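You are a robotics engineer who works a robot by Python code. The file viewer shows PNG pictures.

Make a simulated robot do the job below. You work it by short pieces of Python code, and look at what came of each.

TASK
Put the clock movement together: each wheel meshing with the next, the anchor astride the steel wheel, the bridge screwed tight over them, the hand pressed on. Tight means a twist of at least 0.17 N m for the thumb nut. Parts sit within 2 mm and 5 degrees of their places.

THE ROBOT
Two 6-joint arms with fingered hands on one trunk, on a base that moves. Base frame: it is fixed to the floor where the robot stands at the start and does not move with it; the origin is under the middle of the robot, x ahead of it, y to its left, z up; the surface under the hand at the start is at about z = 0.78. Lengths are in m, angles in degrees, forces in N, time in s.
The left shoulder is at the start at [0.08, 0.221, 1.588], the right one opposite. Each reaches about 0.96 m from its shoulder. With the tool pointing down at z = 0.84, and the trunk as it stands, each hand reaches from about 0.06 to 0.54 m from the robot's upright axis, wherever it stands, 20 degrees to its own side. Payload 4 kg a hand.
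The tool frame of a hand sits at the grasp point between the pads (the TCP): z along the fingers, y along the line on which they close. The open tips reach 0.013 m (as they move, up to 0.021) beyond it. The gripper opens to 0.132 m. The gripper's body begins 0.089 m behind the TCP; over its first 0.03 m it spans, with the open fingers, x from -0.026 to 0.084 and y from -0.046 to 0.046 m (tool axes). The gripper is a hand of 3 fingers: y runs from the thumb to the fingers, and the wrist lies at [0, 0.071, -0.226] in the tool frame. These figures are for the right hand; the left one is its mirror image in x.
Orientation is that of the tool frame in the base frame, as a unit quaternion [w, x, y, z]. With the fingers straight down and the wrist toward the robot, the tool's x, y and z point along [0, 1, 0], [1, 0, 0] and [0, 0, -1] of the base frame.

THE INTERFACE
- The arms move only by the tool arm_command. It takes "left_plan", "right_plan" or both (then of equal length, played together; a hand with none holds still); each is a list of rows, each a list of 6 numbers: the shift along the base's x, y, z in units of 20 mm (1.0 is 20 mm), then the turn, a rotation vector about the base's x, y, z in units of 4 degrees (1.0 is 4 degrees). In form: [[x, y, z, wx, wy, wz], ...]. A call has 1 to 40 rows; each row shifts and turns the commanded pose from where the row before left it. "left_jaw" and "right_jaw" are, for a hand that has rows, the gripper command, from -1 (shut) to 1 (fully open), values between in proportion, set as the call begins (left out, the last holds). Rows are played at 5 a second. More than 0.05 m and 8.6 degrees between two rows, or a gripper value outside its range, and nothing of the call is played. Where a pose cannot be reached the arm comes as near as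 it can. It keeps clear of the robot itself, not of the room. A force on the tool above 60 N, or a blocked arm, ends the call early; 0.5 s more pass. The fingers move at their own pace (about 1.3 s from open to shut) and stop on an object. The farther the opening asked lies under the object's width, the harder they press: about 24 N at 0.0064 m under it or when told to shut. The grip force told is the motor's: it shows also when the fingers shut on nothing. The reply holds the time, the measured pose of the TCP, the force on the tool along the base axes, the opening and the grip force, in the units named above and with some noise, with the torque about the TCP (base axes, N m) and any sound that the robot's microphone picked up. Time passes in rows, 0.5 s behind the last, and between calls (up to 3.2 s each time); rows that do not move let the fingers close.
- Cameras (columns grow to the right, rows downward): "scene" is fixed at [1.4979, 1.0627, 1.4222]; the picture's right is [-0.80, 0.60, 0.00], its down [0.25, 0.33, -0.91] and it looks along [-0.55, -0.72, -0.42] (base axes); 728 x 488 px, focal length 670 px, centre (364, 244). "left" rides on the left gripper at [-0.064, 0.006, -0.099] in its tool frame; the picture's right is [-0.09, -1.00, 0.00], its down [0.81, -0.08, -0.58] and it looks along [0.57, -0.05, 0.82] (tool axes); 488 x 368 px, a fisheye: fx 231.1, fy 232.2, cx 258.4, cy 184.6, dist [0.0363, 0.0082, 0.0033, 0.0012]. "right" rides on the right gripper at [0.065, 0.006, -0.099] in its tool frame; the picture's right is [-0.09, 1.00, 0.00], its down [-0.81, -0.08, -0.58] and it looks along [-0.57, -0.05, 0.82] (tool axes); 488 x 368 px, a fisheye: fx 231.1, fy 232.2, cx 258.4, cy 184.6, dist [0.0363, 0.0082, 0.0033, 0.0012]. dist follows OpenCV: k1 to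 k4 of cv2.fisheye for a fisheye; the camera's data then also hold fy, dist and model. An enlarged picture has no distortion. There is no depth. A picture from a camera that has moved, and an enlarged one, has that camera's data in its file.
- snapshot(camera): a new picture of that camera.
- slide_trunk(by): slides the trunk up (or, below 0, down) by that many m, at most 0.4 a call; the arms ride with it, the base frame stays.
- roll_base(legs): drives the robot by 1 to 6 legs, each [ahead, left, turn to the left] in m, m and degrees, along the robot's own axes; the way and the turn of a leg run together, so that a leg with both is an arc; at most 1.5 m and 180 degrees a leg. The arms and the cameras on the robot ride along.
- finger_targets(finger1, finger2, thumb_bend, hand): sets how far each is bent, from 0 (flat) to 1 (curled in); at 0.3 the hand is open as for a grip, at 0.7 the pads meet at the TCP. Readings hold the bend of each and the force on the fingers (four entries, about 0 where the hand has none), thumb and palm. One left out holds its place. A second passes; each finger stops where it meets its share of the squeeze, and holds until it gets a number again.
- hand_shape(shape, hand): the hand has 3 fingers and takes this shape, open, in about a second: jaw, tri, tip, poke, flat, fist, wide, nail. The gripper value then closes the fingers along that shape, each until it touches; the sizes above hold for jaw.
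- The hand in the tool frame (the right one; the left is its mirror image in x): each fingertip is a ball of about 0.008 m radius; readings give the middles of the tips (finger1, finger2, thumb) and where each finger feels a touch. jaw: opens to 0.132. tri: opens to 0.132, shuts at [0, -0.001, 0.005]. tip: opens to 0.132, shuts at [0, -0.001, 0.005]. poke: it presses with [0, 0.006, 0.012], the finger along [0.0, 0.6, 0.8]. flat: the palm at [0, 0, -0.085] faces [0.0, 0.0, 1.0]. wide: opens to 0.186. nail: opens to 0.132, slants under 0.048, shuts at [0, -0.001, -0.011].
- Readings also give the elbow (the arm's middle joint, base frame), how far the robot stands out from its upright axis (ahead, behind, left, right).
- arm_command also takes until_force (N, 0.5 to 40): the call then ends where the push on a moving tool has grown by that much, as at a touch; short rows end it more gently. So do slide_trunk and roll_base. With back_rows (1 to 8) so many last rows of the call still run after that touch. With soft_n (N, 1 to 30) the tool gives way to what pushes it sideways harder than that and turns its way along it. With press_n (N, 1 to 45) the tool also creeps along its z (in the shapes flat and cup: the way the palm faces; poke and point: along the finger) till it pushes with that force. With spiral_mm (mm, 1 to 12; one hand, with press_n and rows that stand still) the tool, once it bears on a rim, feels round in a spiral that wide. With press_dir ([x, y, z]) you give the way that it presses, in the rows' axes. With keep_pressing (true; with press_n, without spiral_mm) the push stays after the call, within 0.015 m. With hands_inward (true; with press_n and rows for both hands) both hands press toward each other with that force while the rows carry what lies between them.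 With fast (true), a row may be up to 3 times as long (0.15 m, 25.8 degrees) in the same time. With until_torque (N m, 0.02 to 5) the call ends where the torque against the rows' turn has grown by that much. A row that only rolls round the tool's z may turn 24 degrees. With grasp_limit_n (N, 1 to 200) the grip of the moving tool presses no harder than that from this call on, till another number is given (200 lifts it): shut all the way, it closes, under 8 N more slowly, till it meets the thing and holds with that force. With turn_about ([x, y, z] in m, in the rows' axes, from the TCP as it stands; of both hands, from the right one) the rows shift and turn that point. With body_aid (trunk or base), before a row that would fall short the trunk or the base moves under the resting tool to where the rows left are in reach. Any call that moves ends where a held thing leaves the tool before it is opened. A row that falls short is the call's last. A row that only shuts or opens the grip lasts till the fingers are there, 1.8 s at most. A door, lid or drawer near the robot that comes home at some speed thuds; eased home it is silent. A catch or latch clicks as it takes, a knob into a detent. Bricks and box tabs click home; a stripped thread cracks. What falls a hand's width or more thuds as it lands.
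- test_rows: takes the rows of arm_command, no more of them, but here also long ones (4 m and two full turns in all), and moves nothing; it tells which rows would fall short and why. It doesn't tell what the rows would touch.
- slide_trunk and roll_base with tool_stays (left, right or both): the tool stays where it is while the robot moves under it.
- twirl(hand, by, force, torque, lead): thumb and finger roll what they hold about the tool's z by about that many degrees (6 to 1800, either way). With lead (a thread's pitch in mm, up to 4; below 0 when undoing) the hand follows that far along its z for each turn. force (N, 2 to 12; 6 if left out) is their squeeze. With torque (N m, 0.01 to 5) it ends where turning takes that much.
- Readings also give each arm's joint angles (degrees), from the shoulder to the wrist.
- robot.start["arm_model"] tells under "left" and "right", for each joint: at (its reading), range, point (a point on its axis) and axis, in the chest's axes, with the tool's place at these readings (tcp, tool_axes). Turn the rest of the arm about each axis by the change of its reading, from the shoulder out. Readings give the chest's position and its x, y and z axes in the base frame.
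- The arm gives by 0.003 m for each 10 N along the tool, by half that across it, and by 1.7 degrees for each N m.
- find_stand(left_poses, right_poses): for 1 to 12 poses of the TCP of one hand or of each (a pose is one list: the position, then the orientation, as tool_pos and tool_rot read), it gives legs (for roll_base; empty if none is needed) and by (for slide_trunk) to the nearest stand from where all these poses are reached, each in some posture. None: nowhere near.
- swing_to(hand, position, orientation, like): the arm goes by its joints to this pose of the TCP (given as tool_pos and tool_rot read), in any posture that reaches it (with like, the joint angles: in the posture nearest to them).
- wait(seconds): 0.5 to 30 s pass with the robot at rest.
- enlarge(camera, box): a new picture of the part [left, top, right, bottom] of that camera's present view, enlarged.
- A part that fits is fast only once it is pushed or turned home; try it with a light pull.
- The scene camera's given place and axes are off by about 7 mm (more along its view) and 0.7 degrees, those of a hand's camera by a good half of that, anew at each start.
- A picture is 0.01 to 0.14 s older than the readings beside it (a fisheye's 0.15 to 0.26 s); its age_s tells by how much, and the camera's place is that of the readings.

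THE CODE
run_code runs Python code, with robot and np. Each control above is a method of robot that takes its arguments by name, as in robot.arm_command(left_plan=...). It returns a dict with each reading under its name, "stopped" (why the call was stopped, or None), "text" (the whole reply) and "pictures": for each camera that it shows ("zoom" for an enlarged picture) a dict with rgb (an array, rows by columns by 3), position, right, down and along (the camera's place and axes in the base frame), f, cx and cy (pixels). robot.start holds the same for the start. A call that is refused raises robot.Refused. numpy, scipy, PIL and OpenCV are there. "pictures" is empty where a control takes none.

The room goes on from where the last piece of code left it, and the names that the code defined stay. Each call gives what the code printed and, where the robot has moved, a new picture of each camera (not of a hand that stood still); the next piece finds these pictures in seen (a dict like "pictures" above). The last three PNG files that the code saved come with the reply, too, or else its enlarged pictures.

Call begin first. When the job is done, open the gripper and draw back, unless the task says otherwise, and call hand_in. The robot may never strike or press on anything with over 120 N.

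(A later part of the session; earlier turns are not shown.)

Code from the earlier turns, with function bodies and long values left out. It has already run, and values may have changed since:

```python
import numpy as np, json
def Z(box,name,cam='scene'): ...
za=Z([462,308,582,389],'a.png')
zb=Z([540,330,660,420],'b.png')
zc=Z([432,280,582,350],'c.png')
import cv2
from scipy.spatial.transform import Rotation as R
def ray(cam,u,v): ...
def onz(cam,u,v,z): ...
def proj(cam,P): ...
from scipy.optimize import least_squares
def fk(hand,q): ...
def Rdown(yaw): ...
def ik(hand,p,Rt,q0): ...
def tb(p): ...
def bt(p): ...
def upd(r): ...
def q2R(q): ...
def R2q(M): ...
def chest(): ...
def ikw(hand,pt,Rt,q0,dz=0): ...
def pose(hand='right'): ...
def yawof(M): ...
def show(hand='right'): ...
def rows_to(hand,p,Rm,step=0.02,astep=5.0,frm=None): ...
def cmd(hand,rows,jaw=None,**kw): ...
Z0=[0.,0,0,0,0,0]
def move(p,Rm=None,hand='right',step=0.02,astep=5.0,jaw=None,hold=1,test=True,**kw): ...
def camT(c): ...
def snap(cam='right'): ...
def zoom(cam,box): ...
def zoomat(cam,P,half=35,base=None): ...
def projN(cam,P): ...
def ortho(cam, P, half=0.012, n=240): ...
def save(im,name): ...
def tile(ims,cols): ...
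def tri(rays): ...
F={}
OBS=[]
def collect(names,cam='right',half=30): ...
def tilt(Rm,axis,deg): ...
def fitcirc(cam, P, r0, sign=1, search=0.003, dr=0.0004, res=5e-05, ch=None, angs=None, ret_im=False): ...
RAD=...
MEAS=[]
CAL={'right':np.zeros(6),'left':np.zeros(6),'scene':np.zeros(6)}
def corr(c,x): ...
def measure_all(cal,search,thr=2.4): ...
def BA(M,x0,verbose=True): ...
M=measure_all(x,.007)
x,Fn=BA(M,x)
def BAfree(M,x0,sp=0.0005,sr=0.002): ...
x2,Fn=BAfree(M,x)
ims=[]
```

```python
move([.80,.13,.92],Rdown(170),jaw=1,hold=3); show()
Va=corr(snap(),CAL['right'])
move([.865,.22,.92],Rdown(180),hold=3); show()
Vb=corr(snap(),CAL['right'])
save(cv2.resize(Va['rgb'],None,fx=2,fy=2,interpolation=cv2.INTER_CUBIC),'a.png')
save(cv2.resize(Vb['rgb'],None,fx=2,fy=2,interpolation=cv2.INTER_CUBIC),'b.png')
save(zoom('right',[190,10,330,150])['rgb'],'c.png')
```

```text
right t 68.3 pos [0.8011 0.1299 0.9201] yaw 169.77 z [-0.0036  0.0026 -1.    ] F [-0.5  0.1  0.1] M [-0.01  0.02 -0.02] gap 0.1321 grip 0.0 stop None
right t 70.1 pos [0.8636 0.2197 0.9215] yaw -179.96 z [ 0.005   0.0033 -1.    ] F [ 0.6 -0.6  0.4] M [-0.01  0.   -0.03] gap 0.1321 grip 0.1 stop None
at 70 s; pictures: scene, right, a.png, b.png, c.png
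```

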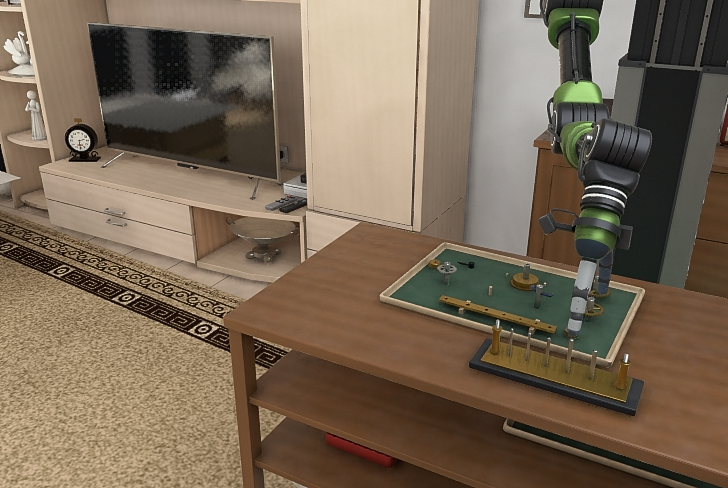

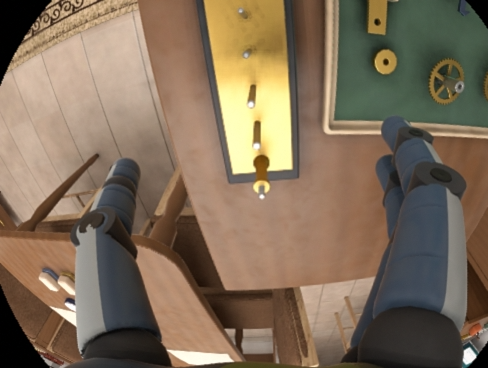

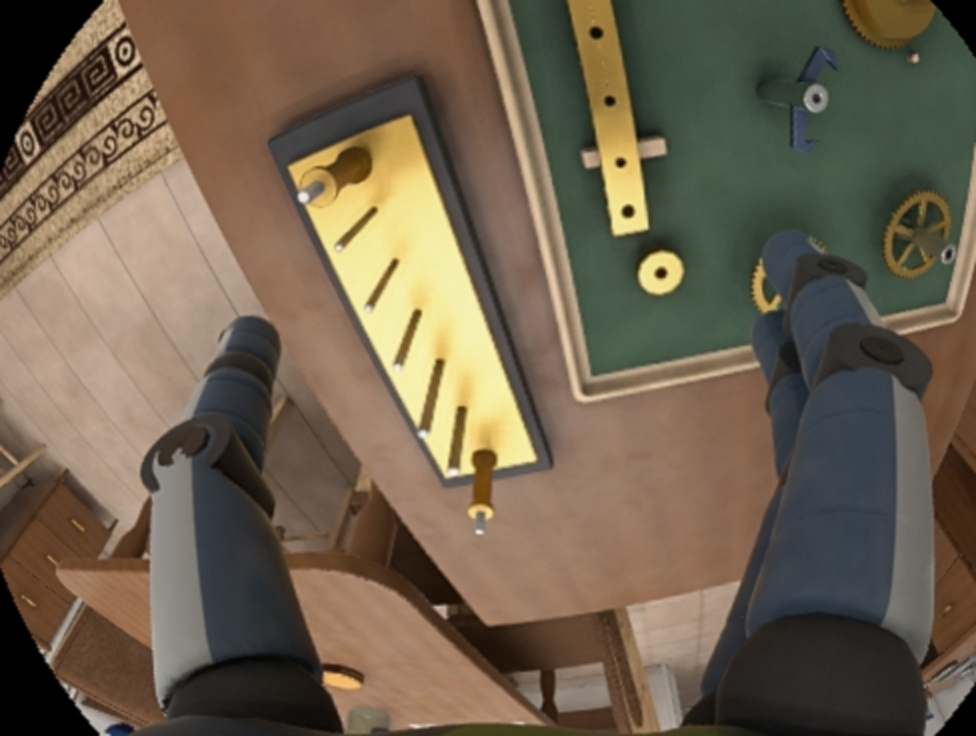

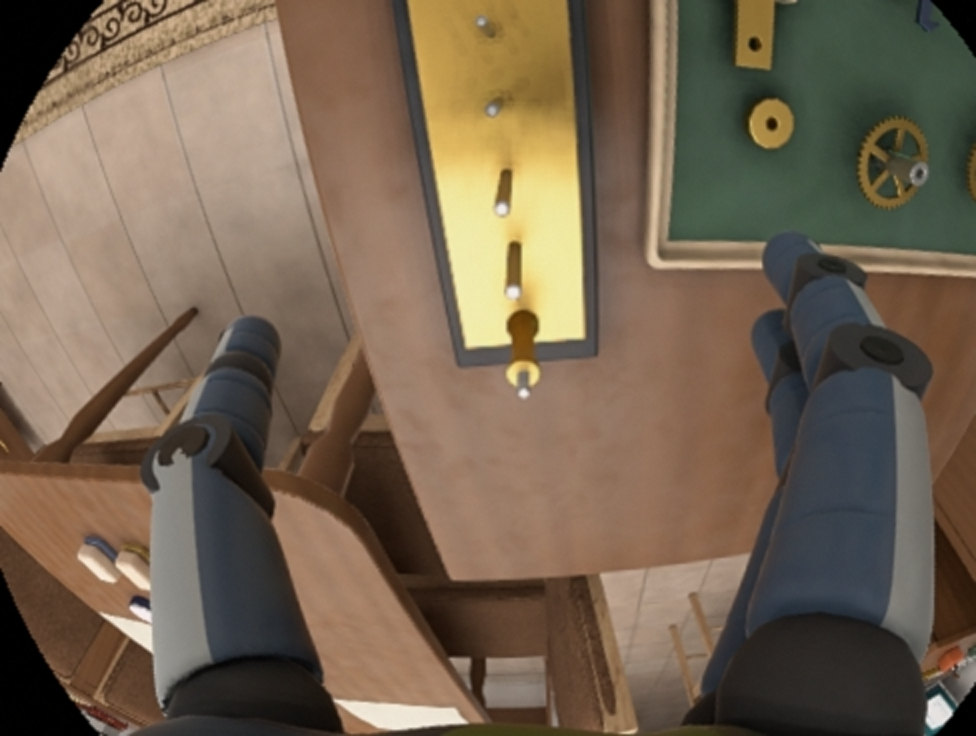

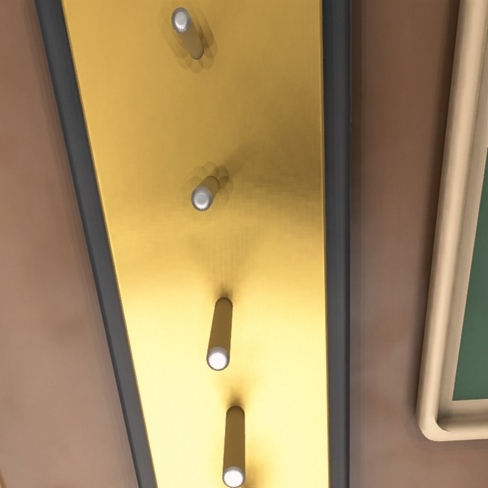

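```python
for n,(a,b) in dict(p2=((368,307),(481,21)),p3=((398,366),(491,109)),p4=((422,433),(502,208)),p5=((452,471),(513,292)),sB=((479,530),(523,392)),p3f=((417,312),(499,100)),p4f=((440,361),(505,174)),p5f=((462,409),(515,246))).items():
    P,e=tri([ray(Va,a[0]/2-.25,a[1]/2-.25),ray(Vb,b[0]/2-.25,b[1]/2-.25)]); F[n]=P; print(n,P,e)
F['p1']=onz(Va,338/2-.25,247/2-.25,F['p2'][2]); F['sA']=onz(Va,303/2-.25,196/2-.25,F['sB'][2]); print(F['p1'],F['sA'])
pn=['sA','p1','p2','p3','p4','p5','sB']
v=collect(pn+['b6','nut1','third'])
ims=[ortho(corr(v['z'][n],CAL['right']),F[n],.01,220) for n in pn if n in v['z']]
move([.865,.12,.90],Rdown(170),hold=3); show()
v=collect(pn+['b6','b5','b4','b3','nut1','third','anchor'])
ims+=[ortho(corr(v['z'][n],CAL['right']),F[n],.01,220) for n in pn if n in v['z']]
save(tile(ims,6),'a.png')
```

```text
p2 [0.867  0.1425 0.8536] [5.1817220197668126e-05, 5.181722019770102e-05]
p3 [0.8665 0.1731 0.8539] [0.0004236402113099096, 0.00042364021131003694]
p4 [0.8663 0.2062 0.8631] [0.00016660421461616167, 0.00016660421461615942]
p5 [0.8661 0.243  0.8544] [0.00015112436022850475, 0.0001511243602285266]
sB [0.8657 0.2875 0.8617] [1.0466346230040448e-05, 1.0466346229937684e-05]
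p3f [0.8659 0.172  0.8057] [0.00015659178019472098, 0.00015659178019490828]
p4f [0.8666 0.2068 0.8018] [0.000399709718009158, 0.0003997097180092145]
p5f [0.8654 0.2424 0.8038] [0.00021700089703956092, 0.00021700089703969577]
[0.8678 0.1144 0.8536] [0.8684 0.0898 0.8617]
right t 72.0 pos [0.8656 0.1214 0.8984] yaw 170.34 z [-0.0045 -0.0001 -1.    ] F [0.1 0.9 0.4] M [0.05 0.03 0.  ] gap 0.1321 grip 0.2 stop None
at 72 s; pictures: scene, right, a.png
```

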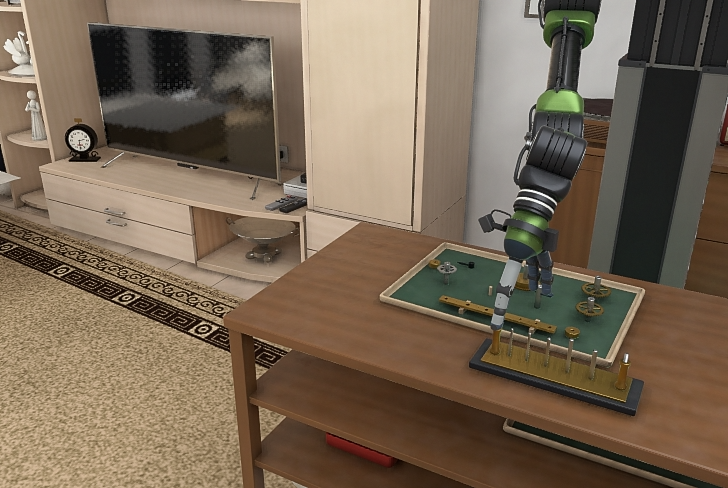

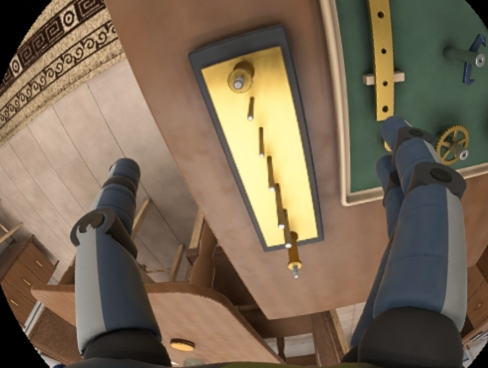

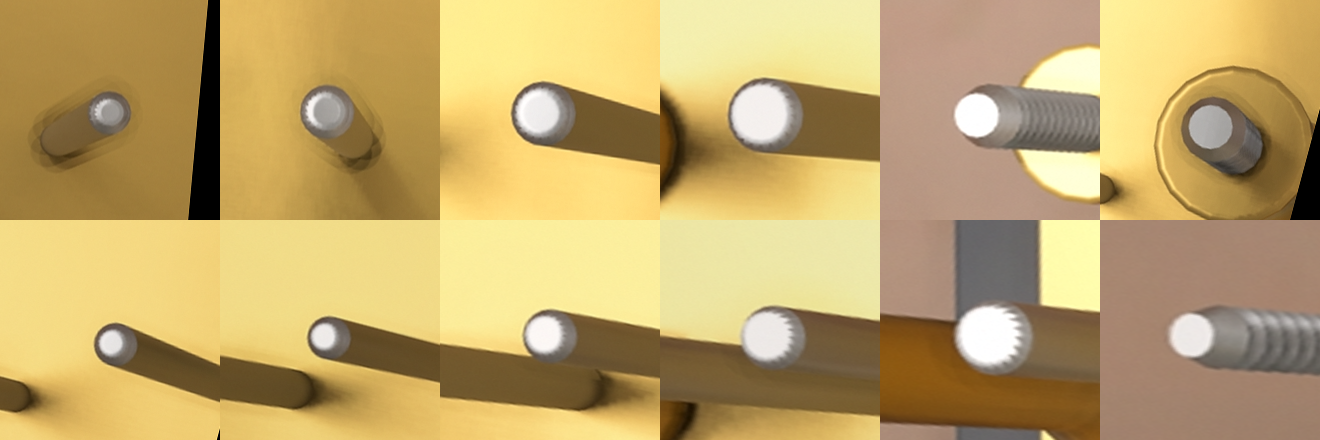

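```python
RAD.update(p1=.002,p2=.002,p3=.0025,p4=.003,p5=.0035,sA=.002,sB=.002)
def fitfeat(c,n,P=None,search=.003,ret_im=False):
    P=F[n] if P is None else P
    if n[0]=='p' and n[1].isdigit(): return fitcirc(c,P,RAD[n],-1,search=search,ch=[-.7,0,1],dr=.00026,ret_im=ret_im)
    if n in('sA','sB'): return fitcirc(c,P,RAD[n],-1,search=search,ch=[0,0,1],dr=.00026,ret_im=ret_im)
    return fitcirc(c,P,RAD[n],1,search=search,ret_im=ret_im)
allf=pn+['b6','b5','b4','b3','b2','nut1','third','anchor']
for p,M in (([.80,.17,.92],Rdown(170)),([.83,.20,.92],Rdown(135)),([.86,.17,.91],Rdown(178)),([.84,.26,.91],Rdown(185))):
    try:
        move(p,M,hold=4); show(); collect(allf,half=26)
    except RuntimeError as e: print(e)
def measure_all(cal,search,thr=2.2,vis=None,ims=None):
    M=[]
    for vi,o in enumerate(OBS):
        if o['cam']!='right' or (vis is not None and vi not in vis): continue
        for n in o['z']:
            if n not in RAD: continue
            c=corr(o['z'][n],cal); f=fitfeat(c,n,search=search,ret_im=ims is not None)
            ok=f['score']>thr and f['med']<7e-5
            if ok: M.append((vi,n,proj(c,f['C']),f['r']))
            if ims is not None:
                im=f['im']; cv2.putText(im,'%d%s %.1f %s'%(vi,n,f['score'],'' if ok else 'X'),(2,12),0,.45,(0,0,255),1); ims.append(im)
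    return M
ims=[]
M1=measure_all(CAL['right'],.0035,vis=range(7,len(OBS)),ims=ims)
save(tile(ims,12),'a.png')
```

```text
right t 73.9 pos [0.7995 0.1707 0.9195] yaw 169.86 z [ 0.0019 -0.0035 -1.    ] F [-0.7 -0.1 -0.2] M [ 0.02  0.   -0.02] gap 0.1321 grip 0.1 stop None
right t 76.2 pos [0.8314 0.199  0.9213] yaw 135.02 z [-0.0004  0.002  -1.    ] F [ 0.6  0.1 -0.2] M [-0.01  0.    0.02] gap 0.1321 grip 0.2 stop None
right t 78.9 pos [0.8583 0.1695 0.9085] yaw 177.82 z [ 0.0045  0.0004 -1.    ] F [ 0.1  0.3 -0.3] M [-0.03  0.01 -0.01] gap 0.1321 grip 0.0 stop None
right t 80.8 pos [0.8404 0.2619 0.913 ] yaw -174.97 z [-0.0016 -0.0012 -1.    ] F [1.  0.1 0.4] M [-0.01 -0.01  0.02] gap 0.1321 grip 0.0 stop None
at 81 s; pictures: scene, right, a.png
```

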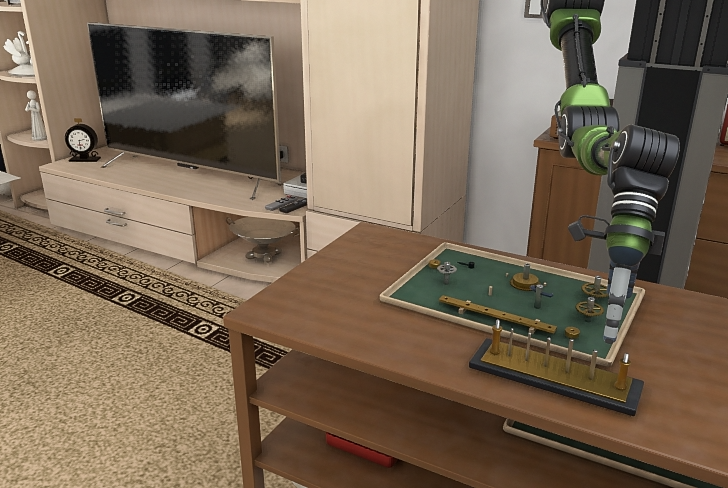

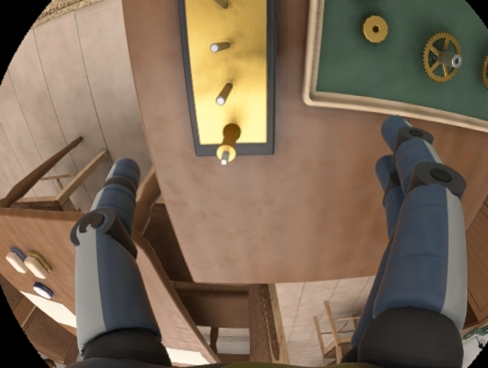

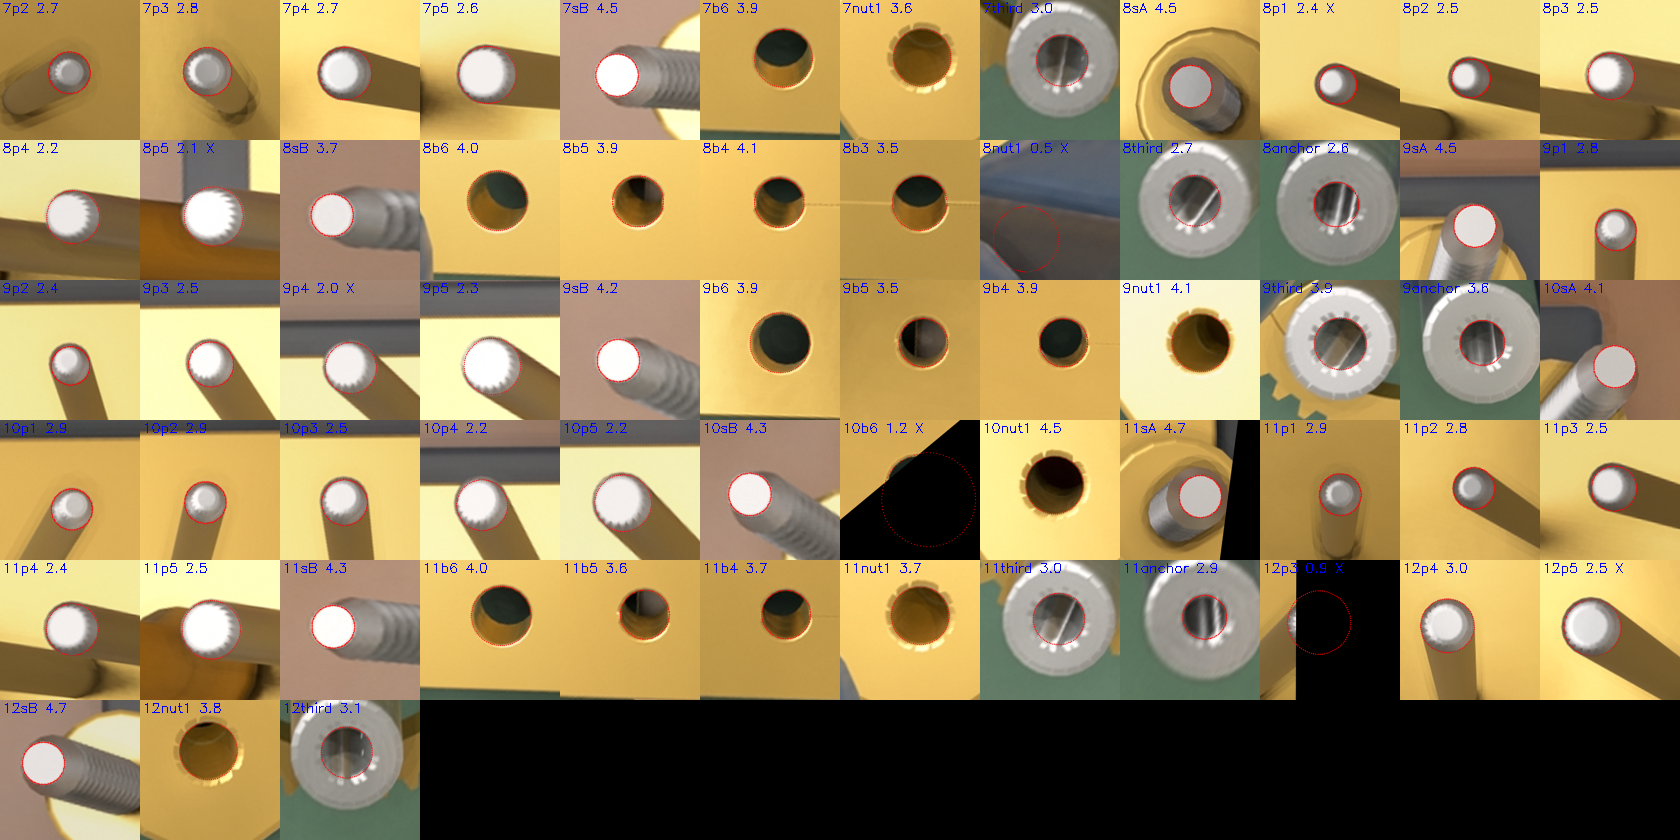

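```python
M0=measure_all(CAL['right'],.003,vis=range(0,7))
MALL=M0+M1
x3,Fn=BAfree(MALL,CAL['right'],sp=.0006,sr=.0017)
for n in Fn: print(n,Fn[n],'r',np.round(np.median([m[3] for m in MALL if m[1]==n])*1e3,2))
F.update(Fn); CAL['right']=x3
print(np.diff([np.linalg.norm(F[n][:2]-F['sA'][:2]) for n in pn]))
print(np.diff([np.linalg.norm(F['b%d'%i][:2]-F['b6'][:2]) for i in range(6,-1,-1)]))
```

```text
cal mm [2.3266 7.7694 4.3319] deg [-0.1018 -0.2786  0.1573] sd [0.5802 3.0655 4.2874] rms 0.033960229677686894
 view 0 [ 0.28 -0.53  0.5 ] [ 0.06 -0.08  0.05] read z [-0.0009  0.0018 -1.    ]
 view 1 [ 0.63 -0.82 -0.17] [-0.06 -0.08  0.03] read z [-0.0018 -0.0009 -1.    ]
 view 2 [0.32 0.71 0.39] [0.08 0.04 0.08] read z [ 0.005  -0.0052 -1.    ]
 view 3 [ 0.02 -0.4   0.32] [ 0.06 -0.09 -0.05] read z [-0.0019  0.0041 -1.    ]
 view 4 [-0.69 -0.6  -0.35] [-0.09  0.14 -0.19] read z [ 0.0038  0.0012 -1.    ]
 view 5 [-1.32 -0.01  0.36] [-0.09  0.14 -0.08] read z [-0.001  -0.0027 -1.    ]
 view 6 [ 0.83  0.91 -0.1 ] [-0.07 -0.07 -0.01] read z [-0.0079  0.0042 -1.    ]
 view 7 [ 0.19  0.22 -0.13] [ 0.08  0.03 -0.07] read z [ 0.005   0.0033 -1.    ]
 view 8 [-0.03 -0.14 -0.28] [0.1  0.06 0.11] read z [-0.0045 -0.0001 -1.    ]
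 view 9 [0.33 0.6  0.11] [ 0.02  0.01 -0.01] read z [ 0.0019 -0.0035 -1.    ]
 view 10 [ 0.34  0.34 -0.39] [-0.04 -0.05  0.06] read z [-0.0004  0.002  -1.    ]
 view 11 [-0.7   0.72 -0.34] [-0.11 -0.03  0.05] read z [ 0.0045  0.0004 -1.    ]
 view 12 [-0.64 -1.1   0.1 ] [ 0.09 -0.08 -0.02] read z [-0.0016 -0.0012 -1.    ]
anchor [0.6623 0.1047 0.8345] r 2.25
b0 [ 0.7404 -0.0504  0.8037] r 3.41
b1 [ 0.742 -0.006  0.804] r 4.02
b2 [0.7433 0.0309 0.804 ] r 3.61
b3 [0.7447 0.0648 0.8037] r 3.13
b4 [0.7458 0.0957 0.8037] r 2.66
b5 [0.7469 0.1246 0.8037] r 2.67
b6 [0.7478 0.149  0.8036] r 3.56
barrel [0.5836 0.0574 0.8342] r 3.74
center [0.5707 0.193  0.8343] r 3.22
nut1 [0.7357 0.1864 0.8018] r 3.36
p1 [0.8665 0.1142 0.8527] r 1.93
p2 [0.8664 0.1431 0.8526] r 1.95
p3 [0.8662 0.1739 0.8527] r 2.32
p4 [0.8661 0.2077 0.8614] r 2.84
p5 [0.866  0.2445 0.853 ] r 3.28
sA [0.8666 0.0898 0.8621] r 1.98
sB [0.866  0.289  0.8622] r 1.99
third [0.6658 0.1994 0.8345] r 2.73
[0.0244 0.0289 0.0309 0.0338 0.0368 0.0445]
[0.0245 0.0289 0.0309 0.0339 0.0369 0.0444]
at 81 s; pictures: none, as the robot has not moved
```

```python
move([.66,.12,.92],Rdown(175),jaw=-0.8,hold=4)
tips=np.mean([cmd('right',[Z0])['right_fingertips'] for i in range(6)],0); print(tips)
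p,M=pose()
z=corr(zoom('right',[205,100,325,220]),CAL['right'])
im=cv2.resize(z['rgb'],None,fx=2,fy=2,interpolation=cv2.INTER_CUBIC)
for t in tips:
    P=p+M@t; d=P-z['position']; D=np.linalg.norm(d); d/=D; e1=np.cross(d,[0,0,1]);e1/=np.linalg.norm(e1);e2=np.cross(d,e1)
    for a in np.arange(0,6.28,.08):
        u,v=proj(z,P+0.008*(e1*np.cos(a)+e2*np.sin(a))); cv2.circle(im,(int(2*u),int(2*v)),1,(255,0,0),-1)
save(im,'a.png')
Rc=np.stack([z['right'],z['down'],z['along']],1); print('cam in tool',M.T@(z['position']-p),M.T@Rc)
```

```text
[[ 0.012   0.0132  0.0049]
 [-0.0121  0.0137  0.0044]
 [-0.0001 -0.0153  0.0032]]
cam in tool [ 0.0564  0.0066 -0.0998] [[-0.0984 -0.8134 -0.5733]
 [ 0.9952 -0.0803 -0.0568]
 [ 0.0001 -0.5761  0.8174]]
at 86 s; pictures: scene, right, a.png
```

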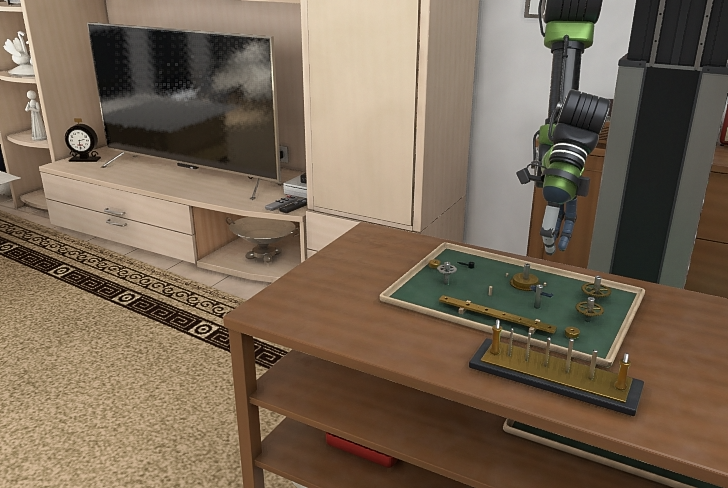

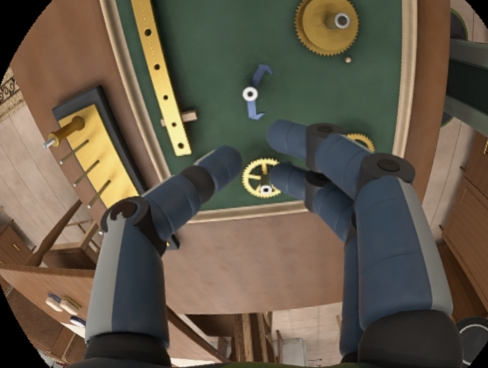

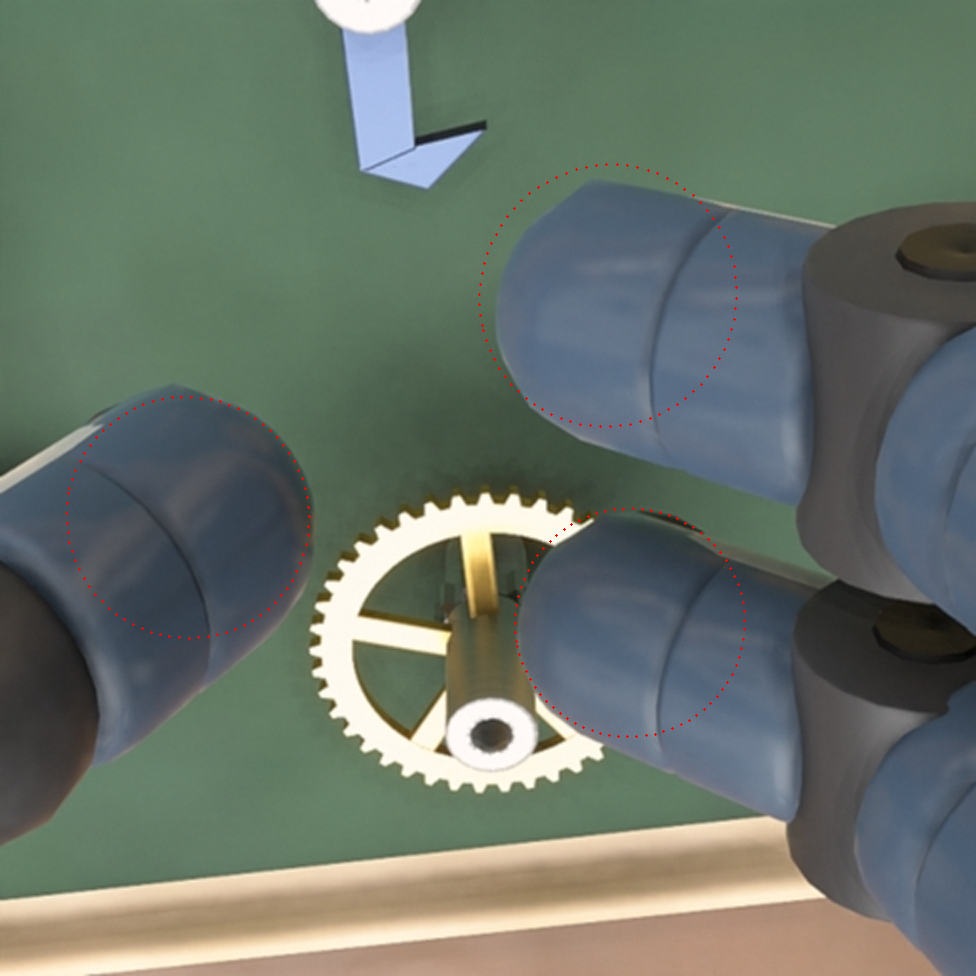

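```python
move([.62,-.04,.92],Rdown(150),jaw=1,hold=4); show()
Va=corr(snap(),CAL['right'])
save(cv2.resize(Va['rgb'],None,fx=2,fy=2,interpolation=cv2.INTER_CUBIC),'a.png')
Sb=snap('scene')
# rough scene calibration from hand-picked points of the first enlargements
pts=[(camT(zc),'b0',68,164),(camT(zc),'b1',173,193),(camT(zc),'b3',348,241),(camT(zc),'b6',570,302),(camT(zc),'nut1',680,319),(camT(zc),'anchor',523,103),(camT(za),'sA',218,73),(camT(za),'p1',304,126),(camT(za),'p4',662,191),(camT(zb),'p5',338,113),(camT(zb),'sB',508,128)]
s=least_squares(lambda x:np.r_[np.concatenate([(proj(corr(c,x),F[n])-[u,v]) for c,n,u,v in pts]),x[:3]/.01,x[3:]/.015],np.zeros(6),x_scale=.001)
print(s.x,s.fun.round(1)); CAL['scene']=s.x
ims=[]
for n in('barrel','center','third','anchor'):
    z=corr(zoomat('scene',F[n]-[0,0,.02],40,corr(Sb,CAL['scene'])),CAL['scene'])
    im=z['rgb'].copy()
    for h in np.arange(0,.051,.005):
        u,v=proj(z,F[n]-[0,0,h]); cv2.circle(im,(int(u),int(v)),1,(255,0,0),-1); cv2.putText(im,'%d'%round(h*1e3),(int(u)+150,int(v)+4),0,.35,(255,255,0),1)
    ims.append(im[100:400,170:560])
save(cv2.resize(tile(ims,2),None,fx=1.7,fy=1.7,interpolation=cv2.INTER_CUBIC),'b.png')
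```

```text
right t 88.6 pos [ 0.6216 -0.0408  0.9187] yaw 150.05 z [ 0.0007  0.0044 -1.    ] F [-0.2 -1.6 -0.9] M [0.03 0.01 0.01] gap 0.1315 grip 0.1 stop None
[ 0.0013 -0.0012  0.0058  0.0054 -0.0046 -0.0062] [-0.7 -0.4 -0.2 -1.   0.1  0.2 -0.2  0.9  1.2 -0.4 -0.   0.5  0.9  0.4 -0.1  0.6 -0.3 -0.  -0.7 -0.8  0.1 -0.1  0.1 -0.1  0.6  0.4 -0.3 -0.4]
at 89 s; pictures: scene, right, a.png, b.png
```

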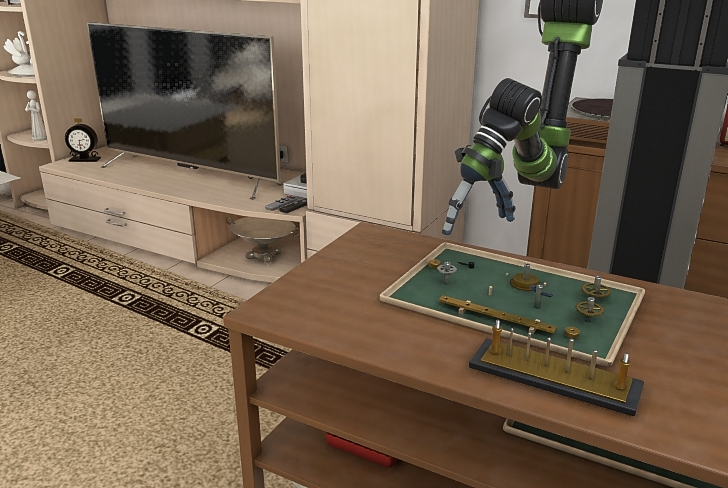

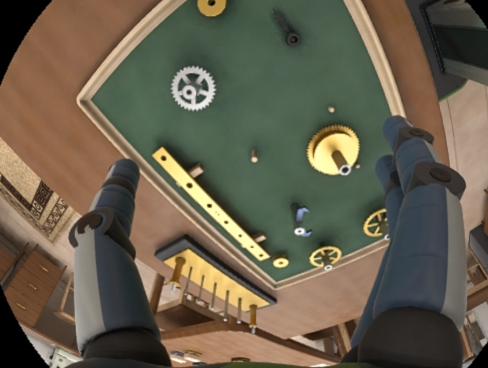

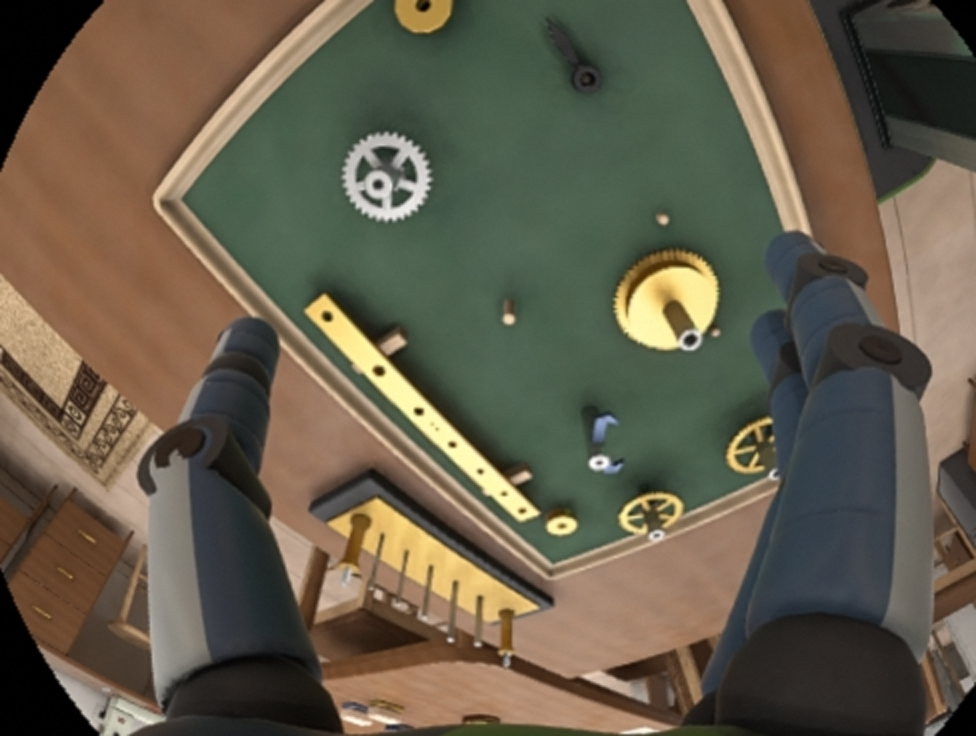

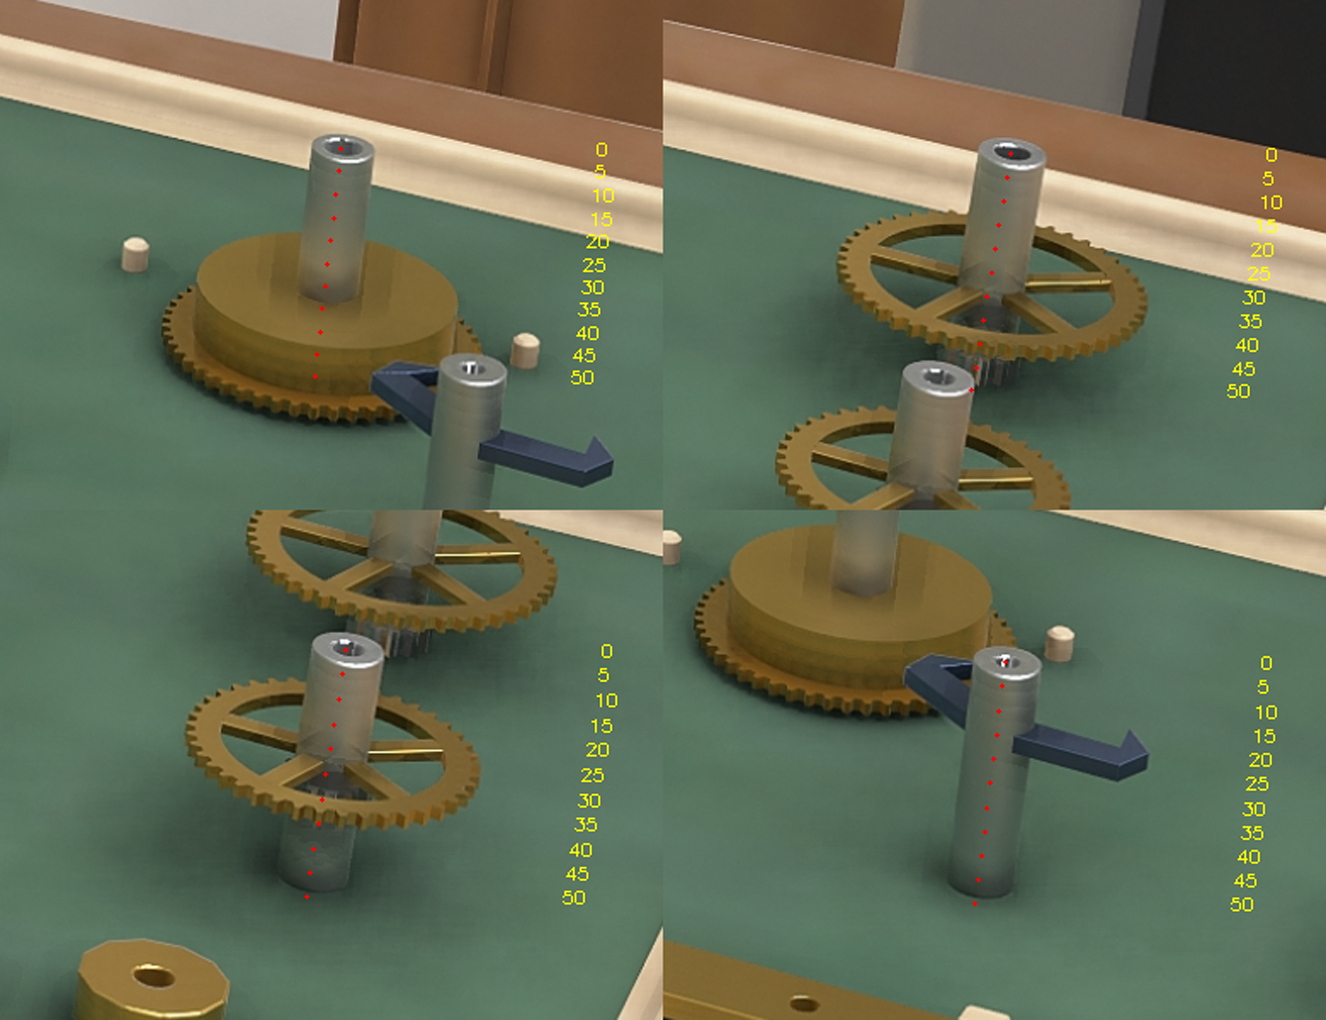

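```python
F['steel']=onz(Va,378/2-.25,184/2-.25,.8345); F['nut2']=onz(Va,423/2-.25,5/2-.25,.8018); F['hand']=onz(Va,586/2-.25,78/2-.25,.80)
print(F['steel'],F['nut2'],F['hand'])
RAD.update(steel=.00225,nut2=.0034)
v=collect(['steel','nut2','hand','b0','b1','b2','b3','barrel','anchor'],half=32)
ims=[v['z'][n]['rgb'] for n in('steel','nut2','hand')]
move([.62,-.09,.90],Rdown(140),hold=4); show()
v=collect(['steel','nut2','hand','b0','b1','b2','b3','barrel','anchor'],half=36)
ims+=[v['z'][n]['rgb'] for n in('steel','nut2','hand')]
save(tile(ims,3),'a.png')
def sview(P,half=40,marks=None):
    z=corr(zoomat('scene',P,half,corr(Sb,CAL['scene'])),CAL['scene']); return z
ims=[]
for n in('steel','hand','sA','p5'):
    z=sview(F[n]-[0,0,.02 if n!='hand' else 0]); im=z['rgb'].copy()
    for h in np.arange(0,.061 if n!='hand' else .016,.005):
        u,v_=proj(z,F[n]-[0,0,h]); cv2.circle(im,(int(u),int(v_)),1,(255,0,0),-1); cv2.putText(im,'%d'%round(h*1e3),(int(u)+150,int(v_)+4),0,.35,(255,255,0),1)
    ims.append(im[130:430,170:560])
save(cv2.resize(tile(ims,2),None,fx=1.7,fy=1.7,interpolation=cv2.INTER_CUBIC),'b.png')
```

```text
[ 0.6553 -0.086   0.8345] [ 0.5992 -0.136   0.8018] [ 0.5617 -0.0683  0.8   ]
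right t 90.1 pos [ 0.6181 -0.0895  0.9003] yaw 140.11 z [-0.0028  0.0034 -1.    ] F [-0.3  0.  -0.2] M [ 0.06 -0.02  0.02] gap 0.1315 grip 0.0 stop None
at 90 s; pictures: scene, right, a.png, b.png
```

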